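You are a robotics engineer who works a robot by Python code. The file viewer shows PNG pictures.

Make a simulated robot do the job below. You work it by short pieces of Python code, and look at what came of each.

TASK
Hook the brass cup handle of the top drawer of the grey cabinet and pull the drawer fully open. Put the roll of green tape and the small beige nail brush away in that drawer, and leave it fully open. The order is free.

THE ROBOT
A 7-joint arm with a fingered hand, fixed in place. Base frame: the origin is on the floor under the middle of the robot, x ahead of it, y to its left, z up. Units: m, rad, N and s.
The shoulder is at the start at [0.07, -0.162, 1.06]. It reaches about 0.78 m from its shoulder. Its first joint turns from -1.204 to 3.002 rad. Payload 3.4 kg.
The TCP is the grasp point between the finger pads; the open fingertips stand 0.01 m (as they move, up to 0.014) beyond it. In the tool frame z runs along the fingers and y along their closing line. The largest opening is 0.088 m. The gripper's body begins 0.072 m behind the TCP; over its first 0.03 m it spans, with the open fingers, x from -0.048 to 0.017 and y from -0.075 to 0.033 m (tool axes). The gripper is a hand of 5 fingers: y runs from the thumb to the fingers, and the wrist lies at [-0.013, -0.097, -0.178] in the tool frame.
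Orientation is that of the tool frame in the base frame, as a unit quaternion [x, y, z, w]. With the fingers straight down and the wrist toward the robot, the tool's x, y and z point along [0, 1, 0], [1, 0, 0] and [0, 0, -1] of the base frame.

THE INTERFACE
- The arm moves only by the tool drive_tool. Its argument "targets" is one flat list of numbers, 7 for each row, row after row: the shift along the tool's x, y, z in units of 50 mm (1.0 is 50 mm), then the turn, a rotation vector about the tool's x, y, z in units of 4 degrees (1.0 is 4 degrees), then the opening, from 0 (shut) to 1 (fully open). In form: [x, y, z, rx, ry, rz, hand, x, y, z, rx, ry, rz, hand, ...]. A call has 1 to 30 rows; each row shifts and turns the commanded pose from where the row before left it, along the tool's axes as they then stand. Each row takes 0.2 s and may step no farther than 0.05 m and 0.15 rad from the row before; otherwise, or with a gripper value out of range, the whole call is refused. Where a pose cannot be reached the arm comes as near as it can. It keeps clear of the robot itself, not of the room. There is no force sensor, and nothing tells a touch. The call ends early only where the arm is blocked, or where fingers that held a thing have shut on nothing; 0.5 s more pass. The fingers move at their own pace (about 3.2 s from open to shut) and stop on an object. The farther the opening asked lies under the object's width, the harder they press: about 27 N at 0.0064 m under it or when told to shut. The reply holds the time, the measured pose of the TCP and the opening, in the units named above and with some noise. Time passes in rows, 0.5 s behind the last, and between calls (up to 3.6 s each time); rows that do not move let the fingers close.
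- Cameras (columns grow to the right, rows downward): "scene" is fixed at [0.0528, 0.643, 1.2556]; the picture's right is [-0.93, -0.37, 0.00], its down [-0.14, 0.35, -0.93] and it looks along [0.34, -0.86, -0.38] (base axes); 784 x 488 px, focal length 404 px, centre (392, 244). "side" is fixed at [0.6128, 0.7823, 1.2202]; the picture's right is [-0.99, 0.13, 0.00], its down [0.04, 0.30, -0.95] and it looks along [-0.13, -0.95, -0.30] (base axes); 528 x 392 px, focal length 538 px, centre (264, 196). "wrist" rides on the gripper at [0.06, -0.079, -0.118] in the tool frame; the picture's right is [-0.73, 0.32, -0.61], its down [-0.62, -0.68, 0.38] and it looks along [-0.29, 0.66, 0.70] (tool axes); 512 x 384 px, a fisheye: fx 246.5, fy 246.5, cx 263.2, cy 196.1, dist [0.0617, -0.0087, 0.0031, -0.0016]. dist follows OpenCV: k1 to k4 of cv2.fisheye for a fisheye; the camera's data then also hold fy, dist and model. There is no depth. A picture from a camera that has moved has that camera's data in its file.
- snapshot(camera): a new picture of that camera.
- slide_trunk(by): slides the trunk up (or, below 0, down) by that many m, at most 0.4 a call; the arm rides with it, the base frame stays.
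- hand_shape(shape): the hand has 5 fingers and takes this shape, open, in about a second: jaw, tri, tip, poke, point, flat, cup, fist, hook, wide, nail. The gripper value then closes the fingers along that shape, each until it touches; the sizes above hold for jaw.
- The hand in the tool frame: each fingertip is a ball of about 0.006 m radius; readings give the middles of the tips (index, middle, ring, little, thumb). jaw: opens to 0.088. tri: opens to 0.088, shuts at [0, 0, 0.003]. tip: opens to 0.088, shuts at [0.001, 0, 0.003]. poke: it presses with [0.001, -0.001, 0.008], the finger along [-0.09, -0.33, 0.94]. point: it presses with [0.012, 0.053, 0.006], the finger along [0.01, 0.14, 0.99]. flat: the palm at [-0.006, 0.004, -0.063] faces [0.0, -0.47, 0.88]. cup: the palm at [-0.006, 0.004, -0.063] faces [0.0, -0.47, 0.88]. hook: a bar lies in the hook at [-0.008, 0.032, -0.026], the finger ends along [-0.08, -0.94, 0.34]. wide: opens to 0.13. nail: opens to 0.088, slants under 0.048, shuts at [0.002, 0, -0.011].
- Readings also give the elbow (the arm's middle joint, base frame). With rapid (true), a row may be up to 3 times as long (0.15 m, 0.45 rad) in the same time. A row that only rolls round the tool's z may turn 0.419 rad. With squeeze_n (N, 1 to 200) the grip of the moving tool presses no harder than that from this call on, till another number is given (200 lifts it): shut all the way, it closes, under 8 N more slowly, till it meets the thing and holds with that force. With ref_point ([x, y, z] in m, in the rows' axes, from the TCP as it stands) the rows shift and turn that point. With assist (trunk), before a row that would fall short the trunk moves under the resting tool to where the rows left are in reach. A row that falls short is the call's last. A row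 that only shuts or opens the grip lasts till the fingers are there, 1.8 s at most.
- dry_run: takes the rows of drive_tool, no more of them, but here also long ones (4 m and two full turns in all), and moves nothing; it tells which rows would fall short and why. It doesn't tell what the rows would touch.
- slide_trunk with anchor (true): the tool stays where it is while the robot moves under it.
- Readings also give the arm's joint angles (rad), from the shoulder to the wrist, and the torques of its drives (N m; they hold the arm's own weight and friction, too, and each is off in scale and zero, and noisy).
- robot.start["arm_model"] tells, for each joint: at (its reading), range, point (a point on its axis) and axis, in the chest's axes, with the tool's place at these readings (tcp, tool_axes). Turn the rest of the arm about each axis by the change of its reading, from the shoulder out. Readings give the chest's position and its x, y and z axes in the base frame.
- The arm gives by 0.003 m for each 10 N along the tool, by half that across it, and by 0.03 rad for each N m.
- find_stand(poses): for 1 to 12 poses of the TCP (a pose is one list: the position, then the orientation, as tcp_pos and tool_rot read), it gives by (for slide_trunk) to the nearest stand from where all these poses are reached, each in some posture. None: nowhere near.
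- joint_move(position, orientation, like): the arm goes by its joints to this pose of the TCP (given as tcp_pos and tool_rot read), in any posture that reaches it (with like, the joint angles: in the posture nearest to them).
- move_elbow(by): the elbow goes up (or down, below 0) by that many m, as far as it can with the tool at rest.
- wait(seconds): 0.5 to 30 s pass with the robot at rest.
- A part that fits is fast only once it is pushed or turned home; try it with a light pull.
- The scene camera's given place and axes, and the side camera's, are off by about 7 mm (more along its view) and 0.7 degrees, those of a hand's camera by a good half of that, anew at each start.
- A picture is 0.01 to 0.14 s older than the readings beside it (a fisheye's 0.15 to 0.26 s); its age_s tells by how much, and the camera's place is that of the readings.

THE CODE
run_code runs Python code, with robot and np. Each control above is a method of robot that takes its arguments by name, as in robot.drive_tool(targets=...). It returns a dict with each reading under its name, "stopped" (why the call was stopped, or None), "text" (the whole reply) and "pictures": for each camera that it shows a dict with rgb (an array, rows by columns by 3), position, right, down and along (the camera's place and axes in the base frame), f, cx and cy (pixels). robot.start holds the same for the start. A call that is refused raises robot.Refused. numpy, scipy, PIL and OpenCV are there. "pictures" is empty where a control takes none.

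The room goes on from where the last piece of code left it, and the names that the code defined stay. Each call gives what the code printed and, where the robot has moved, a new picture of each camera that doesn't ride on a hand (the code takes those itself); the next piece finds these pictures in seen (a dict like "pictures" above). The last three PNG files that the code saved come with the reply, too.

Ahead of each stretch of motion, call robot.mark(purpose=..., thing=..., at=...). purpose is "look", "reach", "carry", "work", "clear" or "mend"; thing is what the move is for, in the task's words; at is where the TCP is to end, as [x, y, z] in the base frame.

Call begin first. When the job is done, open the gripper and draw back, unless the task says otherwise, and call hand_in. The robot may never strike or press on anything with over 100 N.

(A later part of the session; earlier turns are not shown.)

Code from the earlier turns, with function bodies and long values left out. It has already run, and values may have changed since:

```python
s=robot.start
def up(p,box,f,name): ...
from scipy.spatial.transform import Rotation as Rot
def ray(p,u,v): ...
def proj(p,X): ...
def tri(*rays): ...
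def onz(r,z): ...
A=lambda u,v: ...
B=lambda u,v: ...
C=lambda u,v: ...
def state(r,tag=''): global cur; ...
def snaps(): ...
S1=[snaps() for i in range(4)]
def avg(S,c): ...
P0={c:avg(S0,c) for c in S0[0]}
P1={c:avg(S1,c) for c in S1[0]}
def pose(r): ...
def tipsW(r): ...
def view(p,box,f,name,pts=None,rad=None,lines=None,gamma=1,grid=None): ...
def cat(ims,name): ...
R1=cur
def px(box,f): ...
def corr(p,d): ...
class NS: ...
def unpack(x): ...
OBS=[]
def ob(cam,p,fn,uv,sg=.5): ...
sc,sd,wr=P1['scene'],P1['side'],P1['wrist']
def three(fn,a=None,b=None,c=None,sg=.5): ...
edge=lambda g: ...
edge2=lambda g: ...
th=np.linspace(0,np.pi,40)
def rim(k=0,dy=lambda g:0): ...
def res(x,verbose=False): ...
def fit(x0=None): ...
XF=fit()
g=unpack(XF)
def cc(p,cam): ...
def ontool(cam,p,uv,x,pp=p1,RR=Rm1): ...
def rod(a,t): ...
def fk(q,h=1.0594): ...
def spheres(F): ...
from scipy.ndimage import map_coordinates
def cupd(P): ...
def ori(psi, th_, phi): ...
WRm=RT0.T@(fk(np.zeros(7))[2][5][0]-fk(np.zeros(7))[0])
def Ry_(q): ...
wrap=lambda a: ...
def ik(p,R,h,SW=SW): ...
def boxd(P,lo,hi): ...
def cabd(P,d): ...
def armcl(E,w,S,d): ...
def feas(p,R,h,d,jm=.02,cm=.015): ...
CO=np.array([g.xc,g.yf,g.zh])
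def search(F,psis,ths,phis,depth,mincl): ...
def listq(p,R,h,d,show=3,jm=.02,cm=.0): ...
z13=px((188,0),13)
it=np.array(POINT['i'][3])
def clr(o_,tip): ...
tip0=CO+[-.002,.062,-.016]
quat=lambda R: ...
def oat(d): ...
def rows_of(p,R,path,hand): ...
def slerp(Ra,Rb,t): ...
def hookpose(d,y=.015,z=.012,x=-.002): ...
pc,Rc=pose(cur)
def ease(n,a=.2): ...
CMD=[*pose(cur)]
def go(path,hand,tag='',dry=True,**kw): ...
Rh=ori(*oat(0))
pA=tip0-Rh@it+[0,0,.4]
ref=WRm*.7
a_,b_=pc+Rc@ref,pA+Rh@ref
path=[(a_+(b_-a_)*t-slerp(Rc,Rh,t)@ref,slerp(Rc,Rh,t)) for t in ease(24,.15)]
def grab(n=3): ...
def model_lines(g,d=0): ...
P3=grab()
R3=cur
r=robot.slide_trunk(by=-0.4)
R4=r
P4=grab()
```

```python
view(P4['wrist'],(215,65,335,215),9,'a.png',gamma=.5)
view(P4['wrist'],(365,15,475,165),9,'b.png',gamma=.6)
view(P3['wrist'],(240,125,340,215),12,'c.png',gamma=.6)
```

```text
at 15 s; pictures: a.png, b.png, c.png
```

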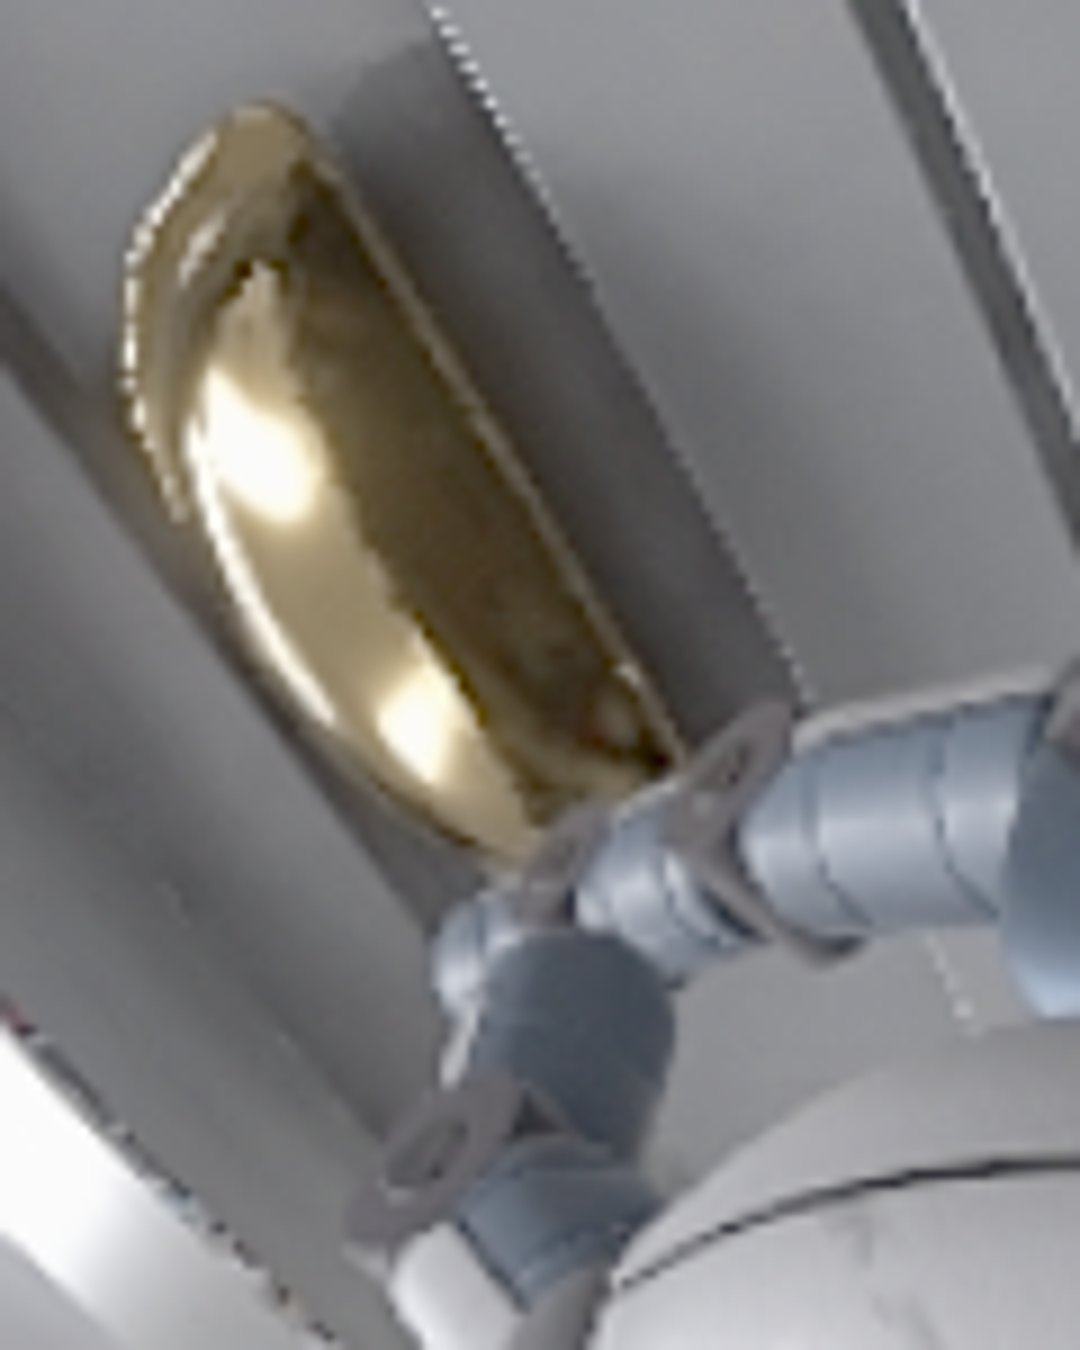

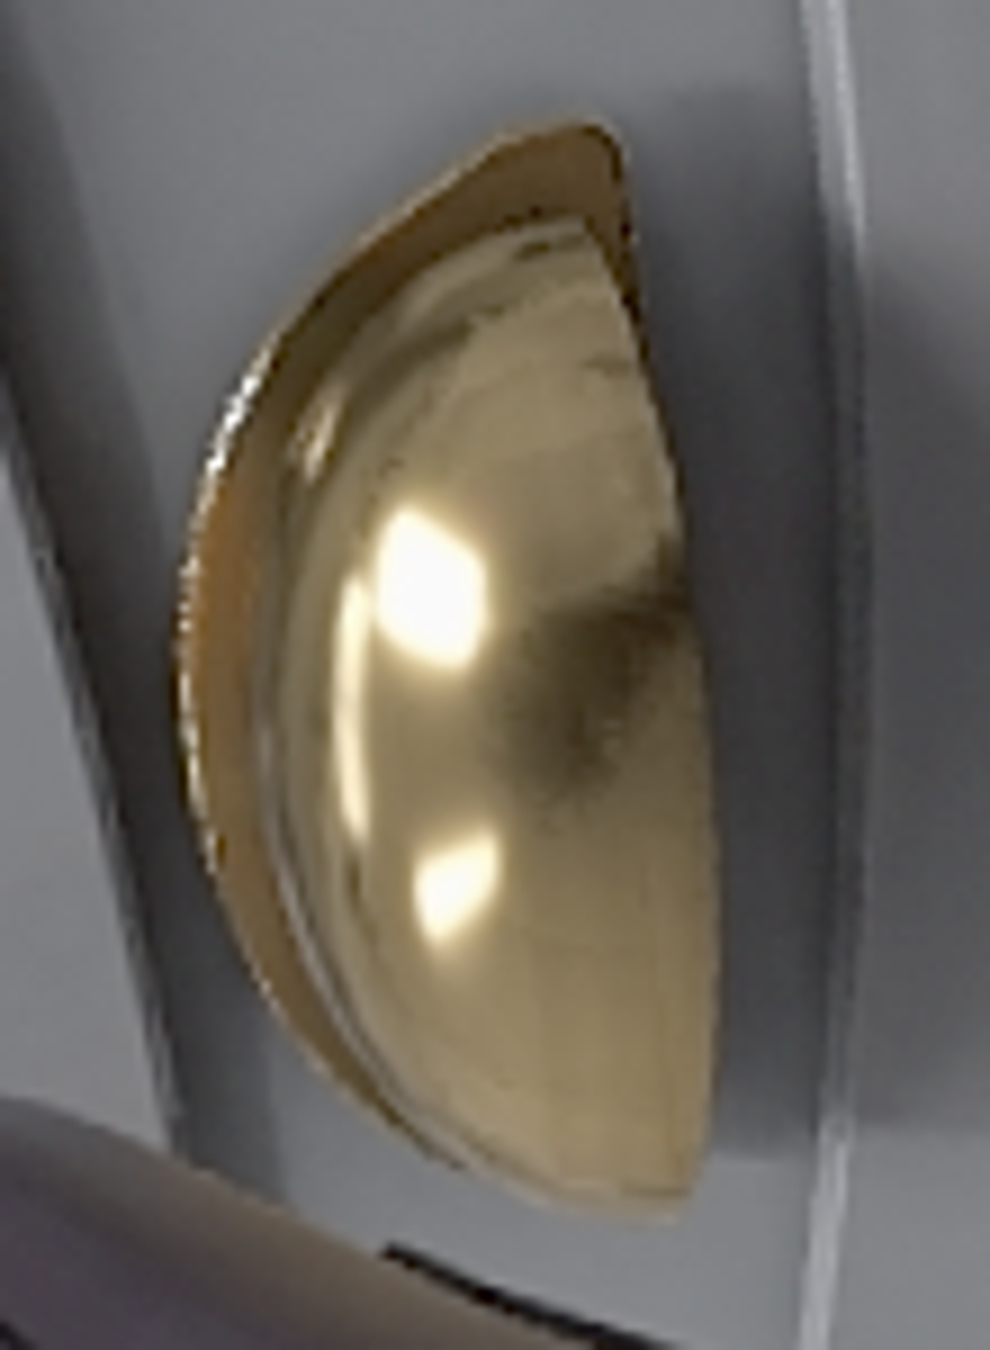

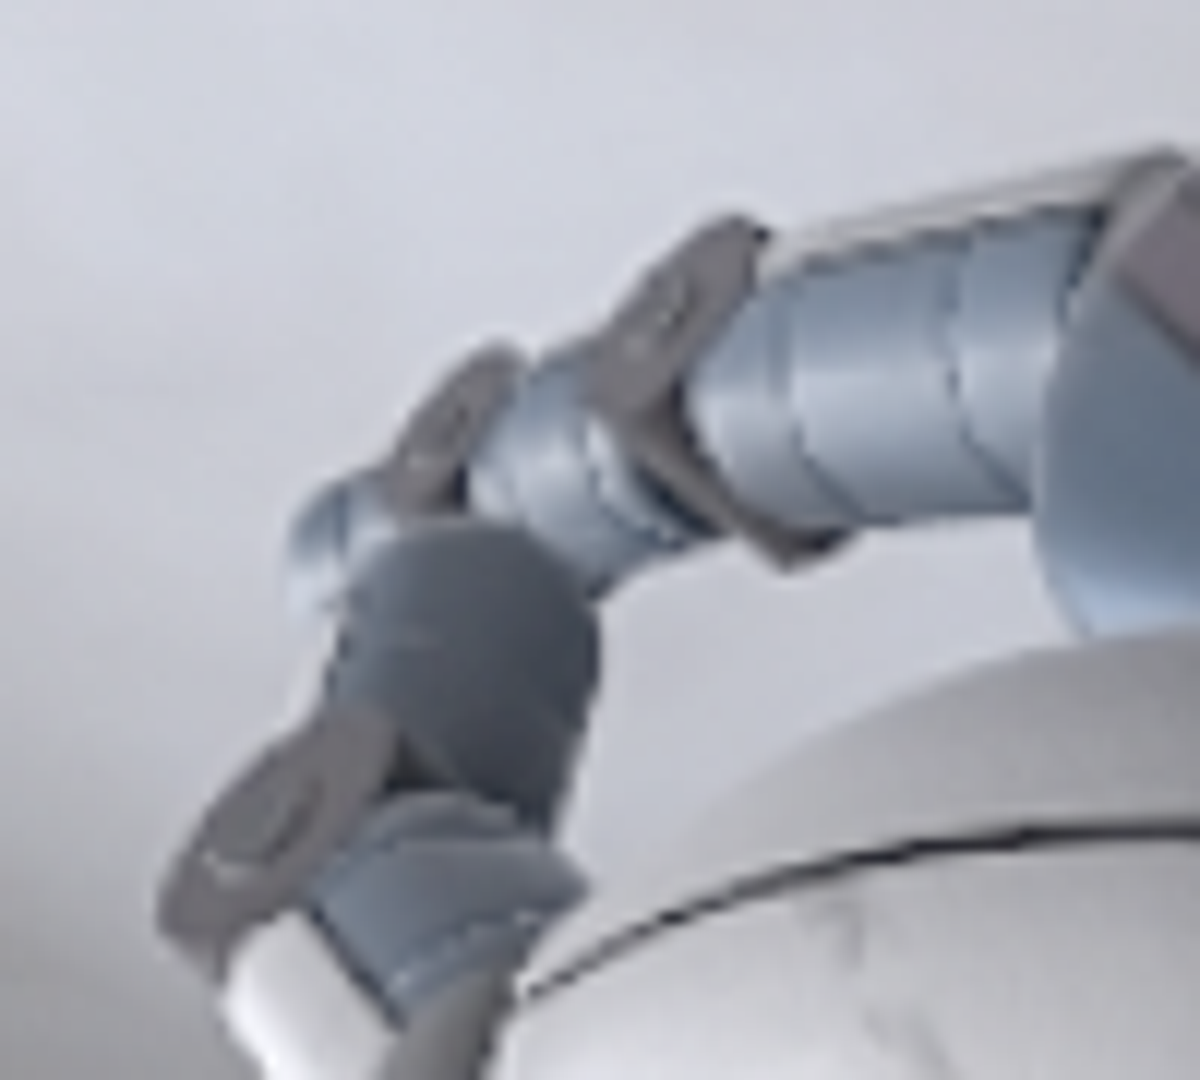

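```python
w4=P4['wrist'];e9=px((215,65),9);f9=px((365,15),9);w3=px((0,0),3)
for uv in[(303,172),(287,260),(300,370),(355,525),(420,625),(485,730),(540,822)]: ob('wrist',w4,rim(0),e9(*uv),.8)
for uv in[(586,222),(630,320),(680,500),(712,760),(717,1000),(690,1205)]: ob('wrist',w4,rim(1),f9(*uv),.8)
ob('wrist',w4,lambda g:g.W([-g.a,g.yh+.002,g.zh-g.pitch]),f9(584,216),1)
ob('wrist',w4,lambda g:g.W([-g.a,g.yh+.002,g.zh]),e9(300,160),1)
hl=lambda y,z:(lambda g:g.W(np.linspace([-g.wd,y(g),z(g)],[g.wd,y(g),z(g)],120)))
for uv in[(370,220),(480,420),(580,585),(670,735)]: ob('wrist',w4,hl(lambda g:g.yh+.001,lambda g:g.zh),e9(*uv),1)
for uv in[(880,10),(985,250),(1075,470)]: ob('wrist',w4,hl(lambda g:0,lambda g:g.z1),e9(*uv),.8)
fl=lambda k:(lambda g:g.W(np.stack([g.fa*np.cos(th),0*th+g.yh+.001,g.zh-k*g.pitch+g.fc*np.sin(th)],1)))
for uv in[(500,135),(330,265),(215,470),(175,680),(215,890),(330,1075)]: ob('wrist',w4,fl(1),f9(*uv),1.2)
for uv in[(225,115),(130,250),(132,400)]: ob('wrist',w4,fl(0),e9(*uv),1.2)
for uv in[(140,78),(368,328),(553,517),(680,630)]: ob('wrist',w4,hl(lambda g:g.oh,lambda g:g.zt),w3(*uv),1)
ob('wrist',w4,lambda g:g.W([g.wt,g.oh,g.zu]),w3(905,798),.7)
fixed=lambda X:(lambda g:X[None])
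b11a=lambda box:px(box,11)
T3=tipsW(R3);T4=tipsW(R4)
ob('scene',sc,fixed(T3[0]),px((290,120),11)(254,143),.5);ob('scene',sc,fixed(T3[2]),px((290,120),11)(191,420),.6)
ob('side',sd,fixed(T3[0]),px((145,60),11)(930-660,171),.5);ob('side',sd,fixed(T3[2]),px((145,60),11)(1018-660,532),.8)
ob('scene',sc,fixed(T4[0]),px((300,235),11)(277,408),.5);ob('scene',sc,fixed(T4[4]),px((300,235),11)(288,523),.6)
ob('side',sd,fixed(T4[0]),px((145,225),11)(1046-660,482),.5);ob('side',sd,fixed(T4[4]),px((145,225),11)(1141-660,632),.6)
# fingertips in the wrist camera, in the tool frame
def toolcam(ps,rs):
    q=dict(ps[0])
    q['position']=np.mean([pose(r)[1].T@(p['position']-pose(r)[0]) for p,r in zip(ps,rs)],0)
    for k in('right','down','along'): q[k]=np.mean([pose(r)[1].T@p[k] for p,r in zip(ps,rs)],0)
    return q
for p,r in zip([P0,P1,P3,P4],[s,R1,R3,R4]): print(toolcam([p['wrist']],[r])['position'])
TC=toolcam([p['wrist'] for p in(P0,P1,P3,P4)],[s,R1,R3,R4])
c5=px((195,130),5)
for i,uv in[(0,(394,257)),(1,(460,318)),(2,(540,368))]: ob('wrist',TC,fixed(np.array(s['fingertips'][i])),c5(*uv),1.5)
ob('wrist',TC,fixed(np.array(R3['fingertips'][0])),px((240,125),12)(362,552),1.5)
XF=fit(XF);g=unpack(XF);CO=np.array([g.xc,g.yf,g.zh])
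view(cc(P4['wrist'],'wrist'),(150,0,512,290),4,'a.png',tipsW(R4),.006,lines=model_lines(g),gamma=.7)
print(tipsW(R4)[0]-CO)
```

```text
[ 0.0609 -0.0779 -0.1182]
[ 0.0606 -0.0779 -0.1183]
[ 0.0574 -0.0802 -0.1185]
[ 0.0569 -0.0789 -0.1182]
87.09963519897427 205
[[ 0.0051  0.0015 -0.0021 -0.0025 -0.0114  0.012 ]
 [-0.0017  0.0012  0.002  -0.002   0.0051  0.0014]
 [-0.001   0.002   0.0041 -0.007   0.0009 -0.0023]]
xc 0.6502±0.0007, yf -0.3397±0.0011, yaw 0.0019±0.0022, wt 0.2998±0.0008, wd 0.2979±0.0006, oh 0.0297±0.0010, zt 0.8687±0.0006, zu 0.8315±0.0008, z1 0.6920±0.0006, pitch 0.1355±0.0005, zb 0.1506±0.0024, yb -0.5404±0.0131, zh 0.7448±0.0005, fa 0.0519±0.0005, fc 0.0385±0.0005, a 0.0455±0.0006, b 0.0281±0.0007, c -0.2975±nan, yh 0.0016±0.0008, yp -0.0597±0.0037
side [205.9 356.1] [-0.0067 -2.0622]
scene [341.6429 263.6429] [1.1962]
wrist [268.3889 145.6111] [1.2515]
wrist [429.6111  39.1667] [-2.1624]
wrist [429.3889  38.5   ] [ 1.8562 -1.1018]
wrist [255.6111  88.9444] [-1.7086]
wrist [301.1667 265.5   ] [-1.2176 -0.5253]
scene [306.8636 157.6818] [-2.6391  3.9642]
side [169.0455  75.0455] [ 1.0193 -0.2309]
side [177.0455 107.8636] [-4.3047  6.2212]
side [179.5909 268.3182] [ 0.7679 -0.4102]
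[-0.004   0.0621 -0.0152]
at 15 s; pictures: a.png
```

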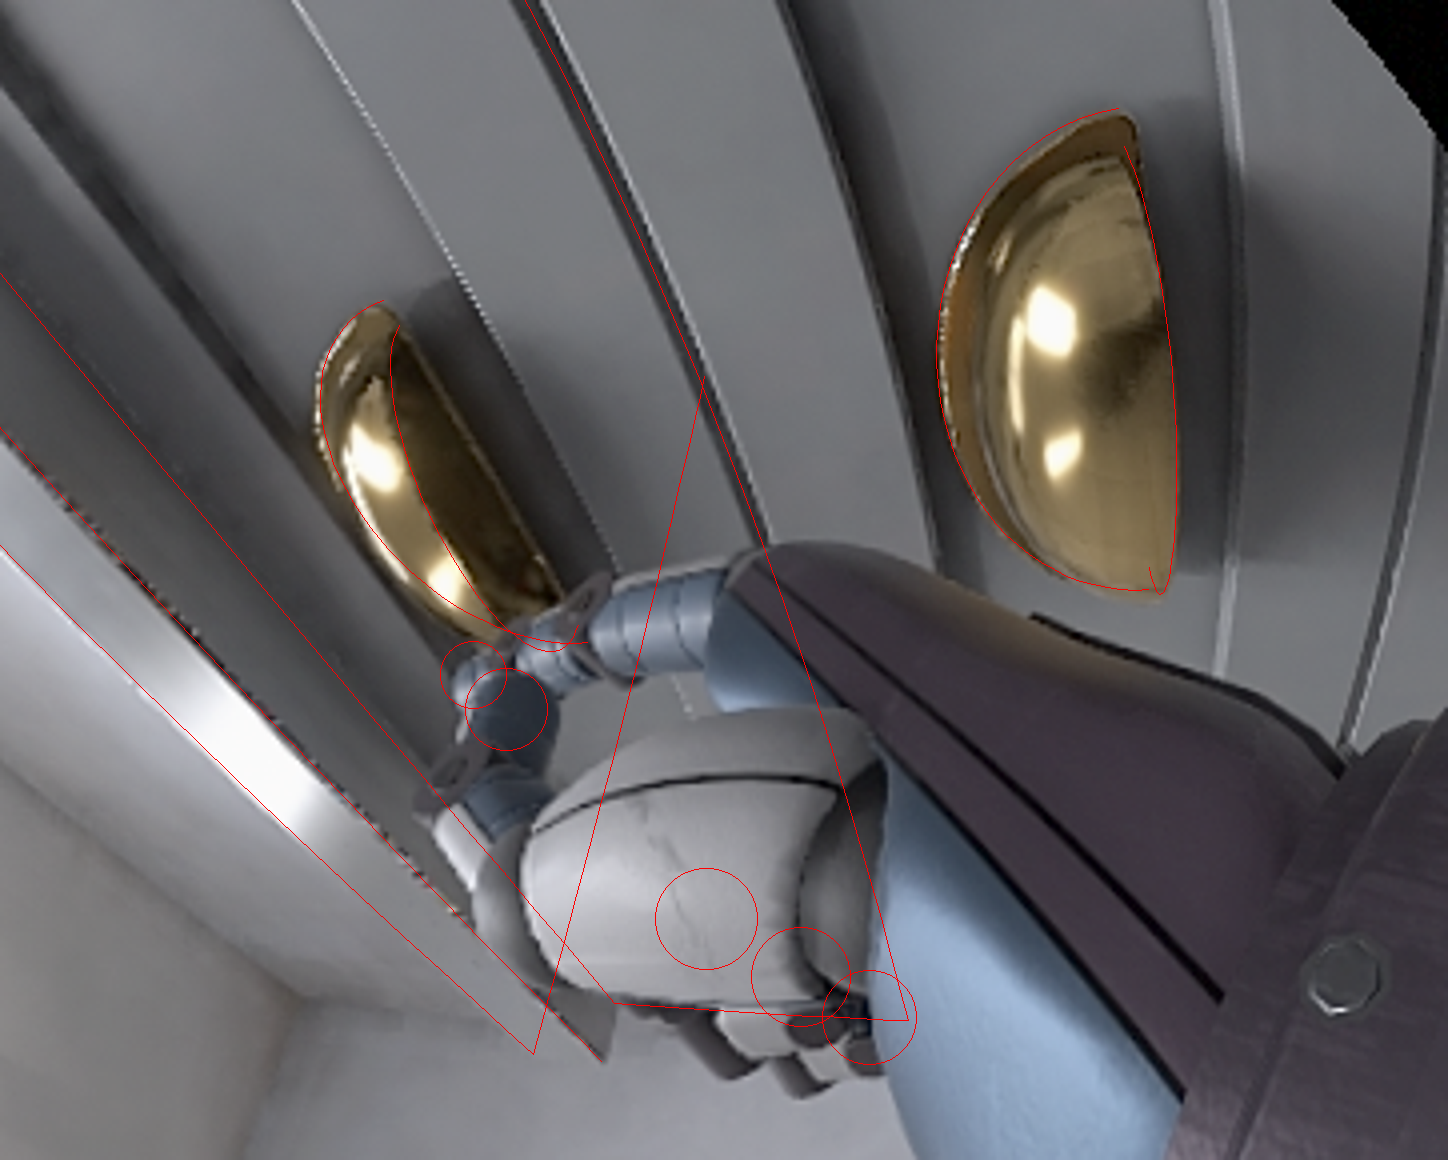

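```python
for p,r in zip([P0,P1,P3,P4],[s,R1,R3,R4]):
    t_=toolcam([p['wrist']],[r]);print(t_['position'],t_['right'],t_['along'])
print([x['wrist']['position'] for x in S1])
CM=np.stack([TC['right'],TC['down'],TC['along']],1);U,_,Vt=np.linalg.svd(CM);CM=U@Vt
CP=np.array([.06,-.079,-.118])
def campose(P):
    w=P['wrist'];M=np.stack([w['right'],w['down'],w['along']],1);U,_,Vt=np.linalg.svd(M);R=U@Vt@CM.T
    return w['position']-R@CP,R
def tipsC(P,r):
    p,R=campose(P);return p+np.array(r['fingertips'])@R.T
BASE=[o for o in OBS if not(o[2].__closure__ and any(isinstance(c.cell_contents,np.ndarray) for c in o[2].__closure__))]
print(len(OBS),len(BASE))
def tipobs(T0,T3,T4,TCx):
    ob('scene',sc,fixed(T0[4]),px((275,90),10)(574,443),.8);ob('side',sd,fixed(T0[4]),z13(1016,900),.6);ob('side',sd,fixed(T0[0]),z13(213,915),.6)
    ob('scene',sc,fixed(T3[0]),px((290,120),11)(254,143),.5);ob('scene',sc,fixed(T3[1]),px((290,120),11)(191,420),.6)
    ob('side',sd,fixed(T3[0]),px((145,60),11)(930-660,171),.5);ob('side',sd,fixed(T3[1]),px((145,60),11)(1018-660,532),.8)
    ob('scene',sc,fixed(T4[0]),px((300,235),11)(277,408),.5);ob('scene',sc,fixed(T4[4]),px((300,235),11)(288,523),.6)
    ob('side',sd,fixed(T4[0]),px((145,225),11)(1046-660,482),.5);ob('side',sd,fixed(T4[4]),px((145,225),11)(1141-660,632),.6)
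    for i,uv in[(0,(394,257)),(1,(460,318)),(2,(540,368))]: ob('wrist',TCx,fixed(np.array(s['fingertips'][i])),c5(*uv),1.5)
    ob('wrist',TCx,fixed(np.array(R3['fingertips'][0])),px((240,125),12)(362,552),1.5)
OBS[:]=BASE;tipobs(tipsW(s),tipsW(R3),tipsW(R4),TC);Xa=fit(XF);ga=unpack(Xa);print(tipsW(R4)[0]-[ga.xc,ga.yf,ga.zh])
TC2=dict(TC);TC2['position']=CP
OBS[:]=BASE;tipobs(tipsC(P0,s),tipsC(P3,R3),tipsC(P4,R4),TC2);Xb=fit(XF);gb=unpack(Xb);print(tipsC(P4,R4)[0]-[gb.xc,gb.yf,gb.zh])
print(campose(P0)[0],campose(P4)[0],CMD[0])
```

```text
[ 0.0609 -0.0779 -0.1182] [-0.7252  0.3219 -0.6087] [-0.2914  0.6576  0.6948]
[ 0.0606 -0.0779 -0.1183] [-0.7268  0.3215 -0.6071] [-0.2897  0.6581  0.695 ]
[ 0.0574 -0.0802 -0.1185] [-0.7264  0.3252 -0.6054] [-0.2867  0.6573  0.697 ]
[ 0.0569 -0.0789 -0.1182] [-0.7256  0.3235 -0.6074] [-0.289   0.6578  0.6955]
[array([ 0.4607, -0.0439,  1.2718]), array([ 0.4607, -0.0439,  1.2718]), array([ 0.4607, -0.0439,  1.2718]), array([ 0.4607, -0.0439,  1.2718])]
122 103
50.06952665202161 197
[[ 0.0036  0.001  -0.0024 -0.0028 -0.01    0.0124]
 [-0.0009  0.0024  0.0027 -0.0011  0.0046  0.0019]
 [-0.0012  0.0019  0.0041 -0.0074  0.0011 -0.0025]]
xc 0.6500±0.0007, yf -0.3398±0.0011, yaw 0.0014±0.0022, wt 0.2996±0.0008, wd 0.2978±0.0006, oh 0.0299±0.0010, zt 0.8687±0.0006, zu 0.8316±0.0008, z1 0.6921±0.0006, pitch 0.1354±0.0005, zb 0.1507±0.0025, yb -0.5418±0.0132, zh 0.7449±0.0005, fa 0.0518±0.0005, fc 0.0385±0.0005, a 0.0454±0.0006, b 0.0282±0.0007, c 20.6600±0.0000, yh 0.0017±0.0008, yp -0.0597±0.0037
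side [205.9 356.1] [ 0.0048 -1.9948]
scene [341.6429 263.6429] [1.1407]
wrist [261.1667 133.9444] [1.2135]
wrist [268.3889 145.6111] [1.2508]
wrist [429.6111  39.1667] [-2.1559]
wrist [429.3889  38.5   ] [ 1.8646 -1.0668]
wrist [255.6111  88.9444] [-1.6964]
wrist [301.1667 265.5   ] [-1.2771 -0.6951]
[-0.0038  0.0622 -0.0153]
45.75433910971106 197
[[ 0.002   0.0012 -0.0019 -0.003  -0.01    0.0122]
 [-0.0015  0.0014  0.0028 -0.0025  0.0037  0.0018]
 [ 0.0003  0.0026  0.0049 -0.0053  0.     -0.001 ]]
xc 0.6517±0.0006, yf -0.3398±0.0010, yaw 0.0015±0.0021, wt 0.2998±0.0007, wd 0.2979±0.0006, oh 0.0291±0.0009, zt 0.8681±0.0006, zu 0.8308±0.0007, z1 0.6913±0.0006, pitch 0.1355±0.0005, zb 0.1495±0.0025, yb -0.5414±0.0132, zh 0.7441±0.0005, fa 0.0520±0.0005, fc 0.0385±0.0005, a 0.0457±0.0006, b 0.0280±0.0007, c 20.6600±0.0000, yh 0.0013±0.0008, yp -0.0589±0.0037
wrist [235.9286 232.5   ] [-0.754]
side [205.9 356.1] [ 0.0818 -2.1414]
scene [341.6429 263.6429] [1.2064]
wrist [268.3889 145.6111] [1.2029]
wrist [429.6111  39.1667] [-2.1689]
wrist [429.3889  38.5   ] [ 1.7781 -1.2952]
wrist [255.6111  88.9444] [-1.8169]
[-0.0029  0.0625 -0.016 ]
[ 0.5397 -0.1043  1.1535] [ 0.6503 -0.2241  0.7193] [ 0.6487 -0.2261  0.7179]
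at 15 s; pictures: none, as the robot has not moved
```

```python
XF=Xb;g=gb;CO=np.array([g.xc,g.yf,g.zh])
it=np.array(R4['fingertips'][0])
rel0=np.array([-.003,.0624,-.0158])
COc=CMD[0]+CMD[1]@it-rel0   # the cup's foot in commanded coordinates
print(COc,CO)
from scipy.interpolate import BSpline
def curve(ctrl,n,a=.25,k=2):
    ctrl=np.array(ctrl,float);k=min(k,len(ctrl)-1);m=len(ctrl)
    kn=np.r_[[0]*k,np.linspace(0,1,m-k+1),[1]*k];P=BSpline(kn,ctrl,k)(np.linspace(0,1,600))
    L=np.r_[0,np.cumsum(np.linalg.norm(np.diff(P,axis=0),axis=1))]
    return np.stack([np.interp(ease(n,a)*L[-1],L,P[:,j]) for j in range(P.shape[1])],1)
tp=curve([rel0,[-.008,.03,-.015],[-.011,.0138,-.014],[-.006,.0138,0],[-.001,.0138,.014]],12)
print(tp)
path=[(COc+t-Rh@it,Rh) for t in tp]
robot.mark(purpose='reach',thing='brass cup handle of the top drawer',at=[float(x) for x in path[-1][0]])
R5=go(path,1,'hook in')
P5=grab(2);print(tipsC(P5,R5)[0]-CO)
view(cc(P5['wrist'],'wrist'),(180,60,400,260),5,'a.png',tipsC(P5,R5)[:1],.006,lines=model_lines(g),gamma=.6)
cat([view(P5['scene'],(300,235,360,315),11,None,gamma=.7),view(P5['side'],(145,225,215,305),11,None,gamma=.7)],'b.png')
```

```text
[ 0.6502 -0.3418  0.7424] [ 0.6517 -0.3398  0.7441]
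[[-0.0032  0.061  -0.0158]
 [-0.0039  0.0568 -0.0157]
 [-0.0049  0.0499 -0.0155]
 [-0.0063  0.0415 -0.0152]
 [-0.0076  0.0332 -0.015 ]
 [-0.009   0.0249 -0.0147]
 [-0.0101  0.0167 -0.0131]
 [-0.0081  0.0138 -0.0059]
 [-0.0053  0.0138  0.0021]
 [-0.0029  0.0138  0.0087]
 [-0.0015  0.0138  0.0127]
 [-0.001   0.0138  0.014 ]]
time_s: 18.0
tcp_pos: [0.6506, -0.273, 0.7499]
tool_rot: [0.213, 0.053, 0.971, -0.093]
width: 0.0
shape: point
fingertips: [[0.0134, 0.0523, -0.0003], [-0.0082, -0.0061, -0.0481], [-0.0207, -0.0077, -0.053], [-0.0315, -0.0076, -0.0559], [0.0145, 0.0261, -0.0225]]
joint angles: [0.878, 0.141, -0.093, 1.168, -2.18, -0.763, -2.046]
joint torques: [9.91, 0.4, 1.13, 2.49, -0.55, -0.19, 0.01]
elbow: [0.3251, -0.2031, 0.4866]
joints allow a turn about the tool's z of: [0.524, -0.524]
trunk travel left (down, up): [-0.146, 0.794]
chest position: [-0.0001, -0.0008, 0.6595]
chest axes: [[1.0, 0.0, -0.0013], [0.0, 1.0, 0.0014], [0.0013, -0.0014, 1.0]]
err [-0.0001  0.0017  0.0022] [-0.0003  0.0011  0.0009] stopped None
[-0.0016  0.0153  0.0137]
at 18 s; pictures: scene, side, a.png, b.png
```

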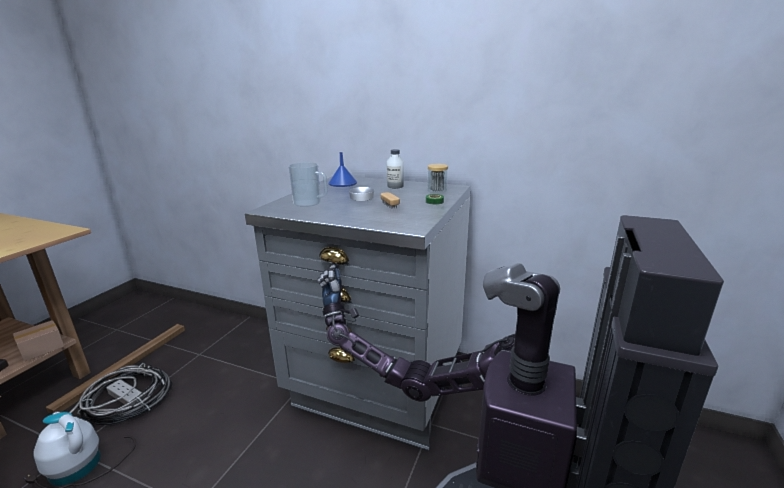

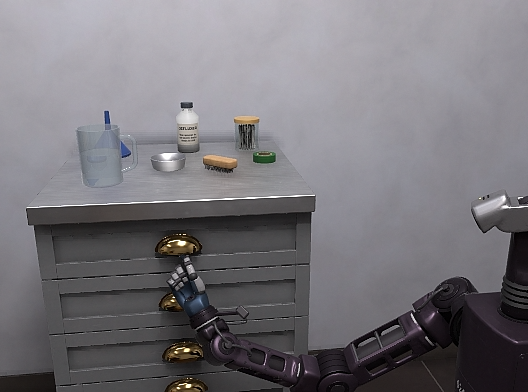

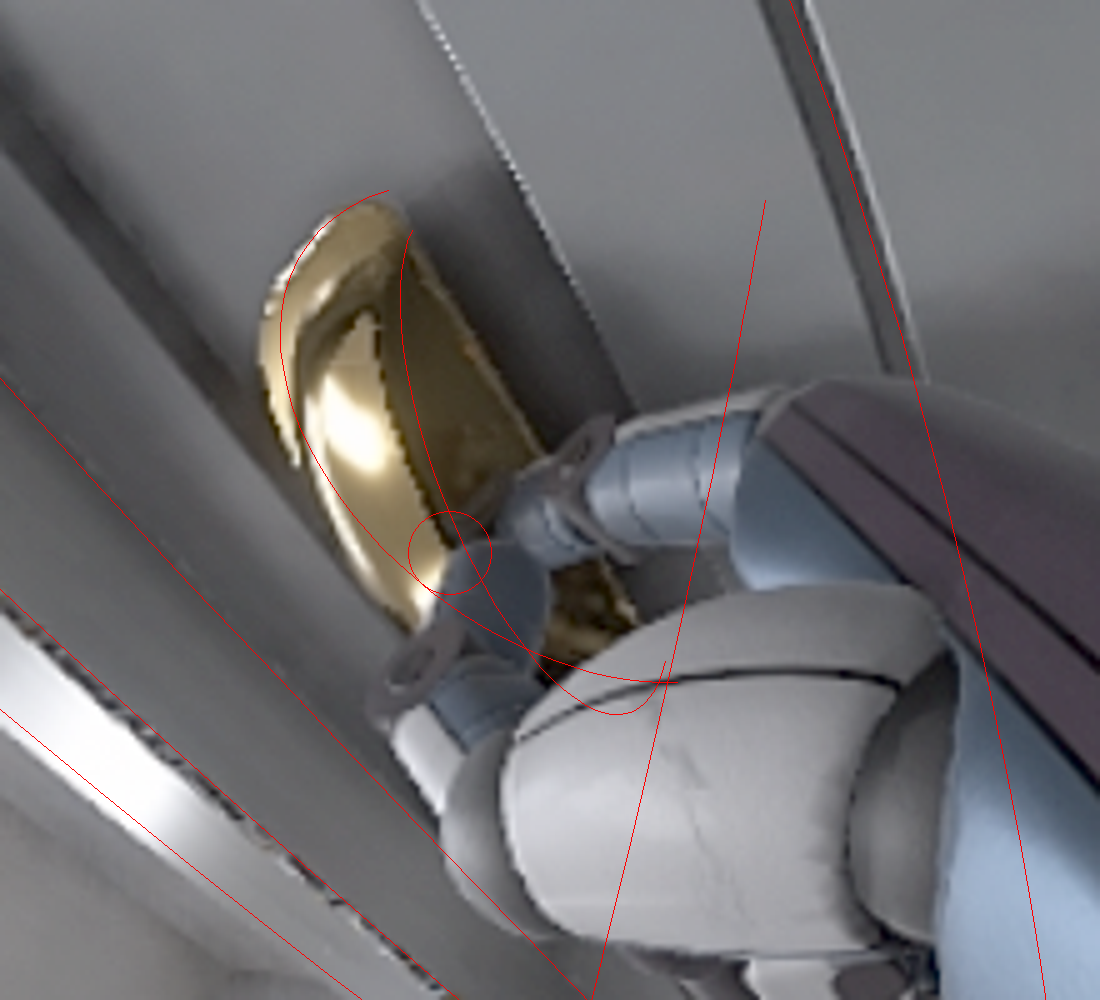

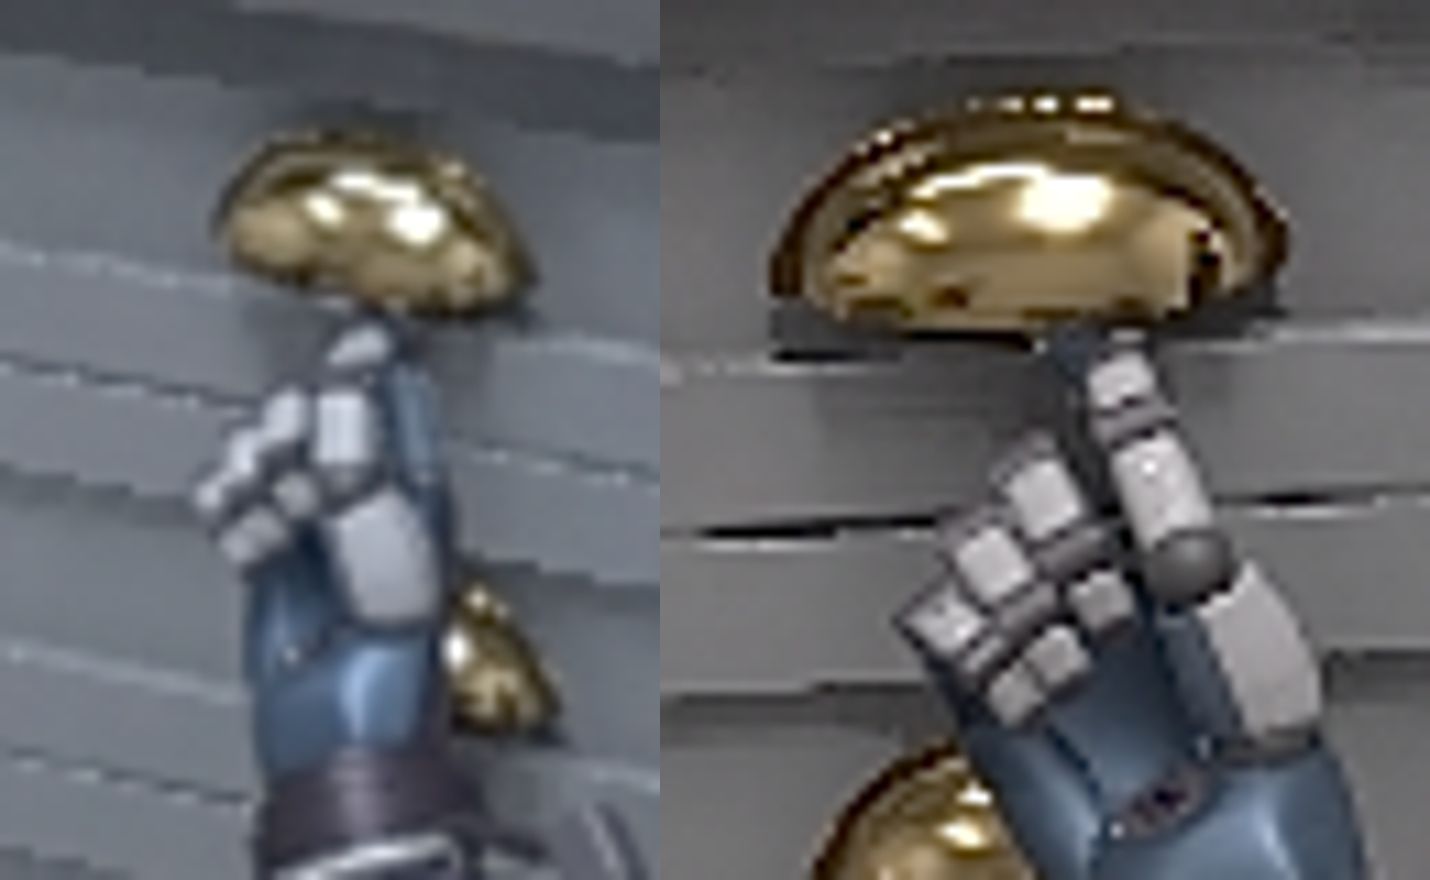

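```python
def pullpose(d,z=.014):
    R=ori(*oat(d));return COc+[-.001,.0138+d,z]-R@it,R
D=[0.]
def drawer_d(P):
    # the top cup's place in the fixed cameras
    out=[]
    for cam in('scene','side'):
        p=cc(P[cam],cam);im=p['rgb'].astype(float);m=np.clip((im[...,0]-im[...,2]-4)/12,0,1)
        ds=np.arange(-.01,.55,.001);sc_=[]
        u_,v_=np.meshgrid(np.linspace(.1,3.04,24),np.linspace(.05,1.45,8))
        X=np.stack([g.a*np.cos(u_)*np.cos(v_),g.b*np.sin(u_)*np.cos(v_),.033*np.sin(v_)],-1).reshape(-1,3)+CO
        for d in ds:
            U=proj(p,X+[0,d,0]);sc_.append(map_coordinates(m,U[:,::-1].T,order=1).mean())
        sc_=np.array(sc_);k=sc_>sc_.max()-.03;out.append((round(float(ds[k].mean()),4),round(float(sc_.max()),2)))
    return out
def pull(d1,n,a=.25):
    path=[pullpose(D[0]+(d1-D[0])*t) for t in ease(n,a)]
    r=go(path,1,'pull %.3f'%d1)
    if r is None: return
    D[0]=d1
    global PP
    PP=grab(1);print('tip',tipsC(PP,r)[0]-CO,'drawer',drawer_d(PP),'finger bent',np.array(r['fingertips'][0])-it)
    view(PP['wrist'],(180,60,400,260),3,'a.png',gamma=.6)
    return r
print(drawer_d(P5))
robot.mark(purpose='work',thing='top drawer of the grey cabinet',at=[float(x) for x in pullpose(.35)[0]])
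r=pull(.06,9)
```

```text
[(-0.005, 0.95), (-0.005, 0.97)]
time_s: 20.3
tcp_pos: [0.6487, -0.2152, 0.7491]
tool_rot: [0.212, 0.05, 0.971, -0.096]
width: 0.0807
shape: point
fingertips: [[0.011, 0.0505, 0.0009], [-0.0082, -0.0061, -0.0481], [-0.0207, -0.0077, -0.053], [-0.0315, -0.0076, -0.0559], [0.0145, 0.0261, -0.0225]]
joint angles: [0.871, 0.028, -0.126, 1.187, -2.201, -0.808, -2.133]
joint torques: [10.24, -1.23, -0.95, 2.53, -1.39, 0.49, -0.03]
elbow: [0.3239, -0.1683, 0.483]
joints allow a turn about the tool's z of: [0.524, -0.698]
trunk travel left (down, up): [-0.146, 0.794]
chest position: [-0.0, -0.001, 0.6595]
chest axes: [[1.0, 0.0, -0.0013], [0.0, 1.0, 0.0018], [0.0013, -0.0018, 1.0]]
err [-0.0012 -0.0005  0.0015] [ 0.0082 -0.0068 -0.0084] stopped None
tip [-0.0017  0.0755  0.0131] drawer [(0.047, 0.95), (0.045, 0.97)] finger bent [-0.0024 -0.0018  0.0012]
at 20 s; pictures: scene, side, a.png
```

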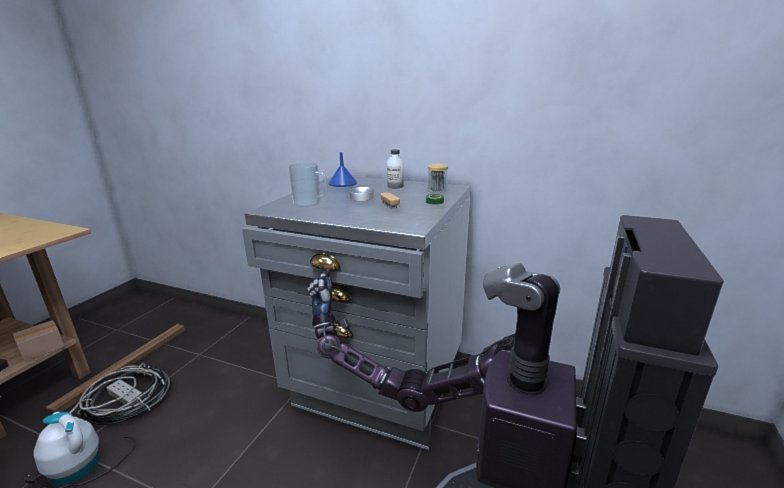

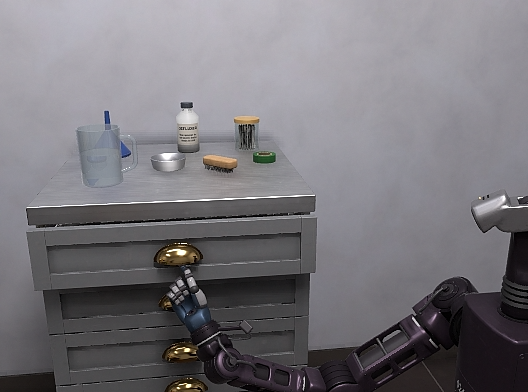

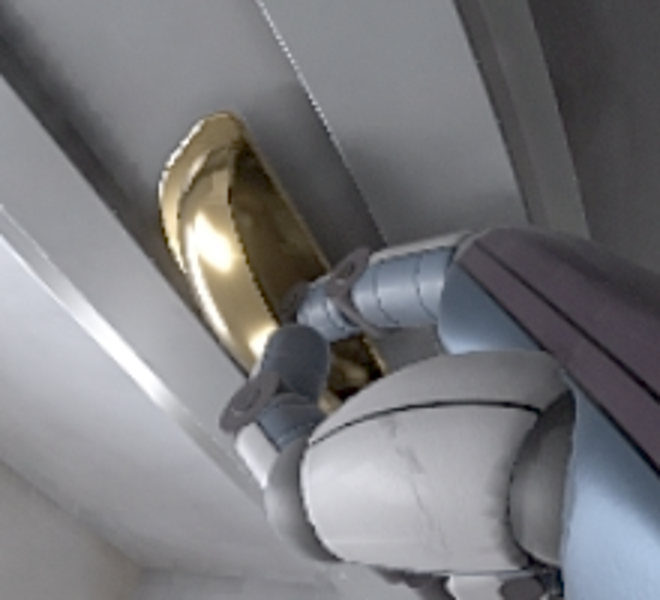

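```python
r=pull(.2,12)
view(PP['scene'],(190,170,480,380),4,'b.png',gamma=.6)
view(PP['side'],(0,170,340,392),4,'c.png',gamma=.5)
view(PP['wrist'],(0,0,512,384),2,'a.png',gamma=.6)
```

```text
time_s: 23.1
tcp_pos: [0.6459, -0.074, 0.7499]
tool_rot: [0.222, 0.056, 0.965, -0.131]
width: 0.0807
shape: point
fingertips: [[0.011, 0.0522, 0.0006], [-0.0082, -0.0061, -0.0481], [-0.0207, -0.0077, -0.053], [-0.0315, -0.0076, -0.0559], [0.0145, 0.0261, -0.0225]]
joint angles: [0.983, -0.024, -0.614, 1.114, -1.817, -1.134, -2.389]
joint torques: [10.53, -2.53, 0.47, 2.51, -1.41, 0.69, -0.08]
elbow: [0.3381, -0.1379, 0.5094]
joints allow a turn about the tool's z of: [3.491, -0.524]
trunk travel left (down, up): [-0.146, 0.794]
chest position: [-0.0, -0.0008, 0.6586]
chest axes: [[1.0, 0.0, -0.0014], [0.0, 1.0, 0.0014], [0.0014, -0.0014, 1.0]]
err [-0.0001  0.0007  0.0019] [ 0.0028 -0.0081 -0.0066] stopped None
tip [0.0004 0.2151 0.0133] drawer [(0.1875, 0.95), (0.186, 0.98)] finger bent [-0.0024 -0.0001  0.0009]
at 23 s; pictures: scene, side, b.png, c.png, a.png
```

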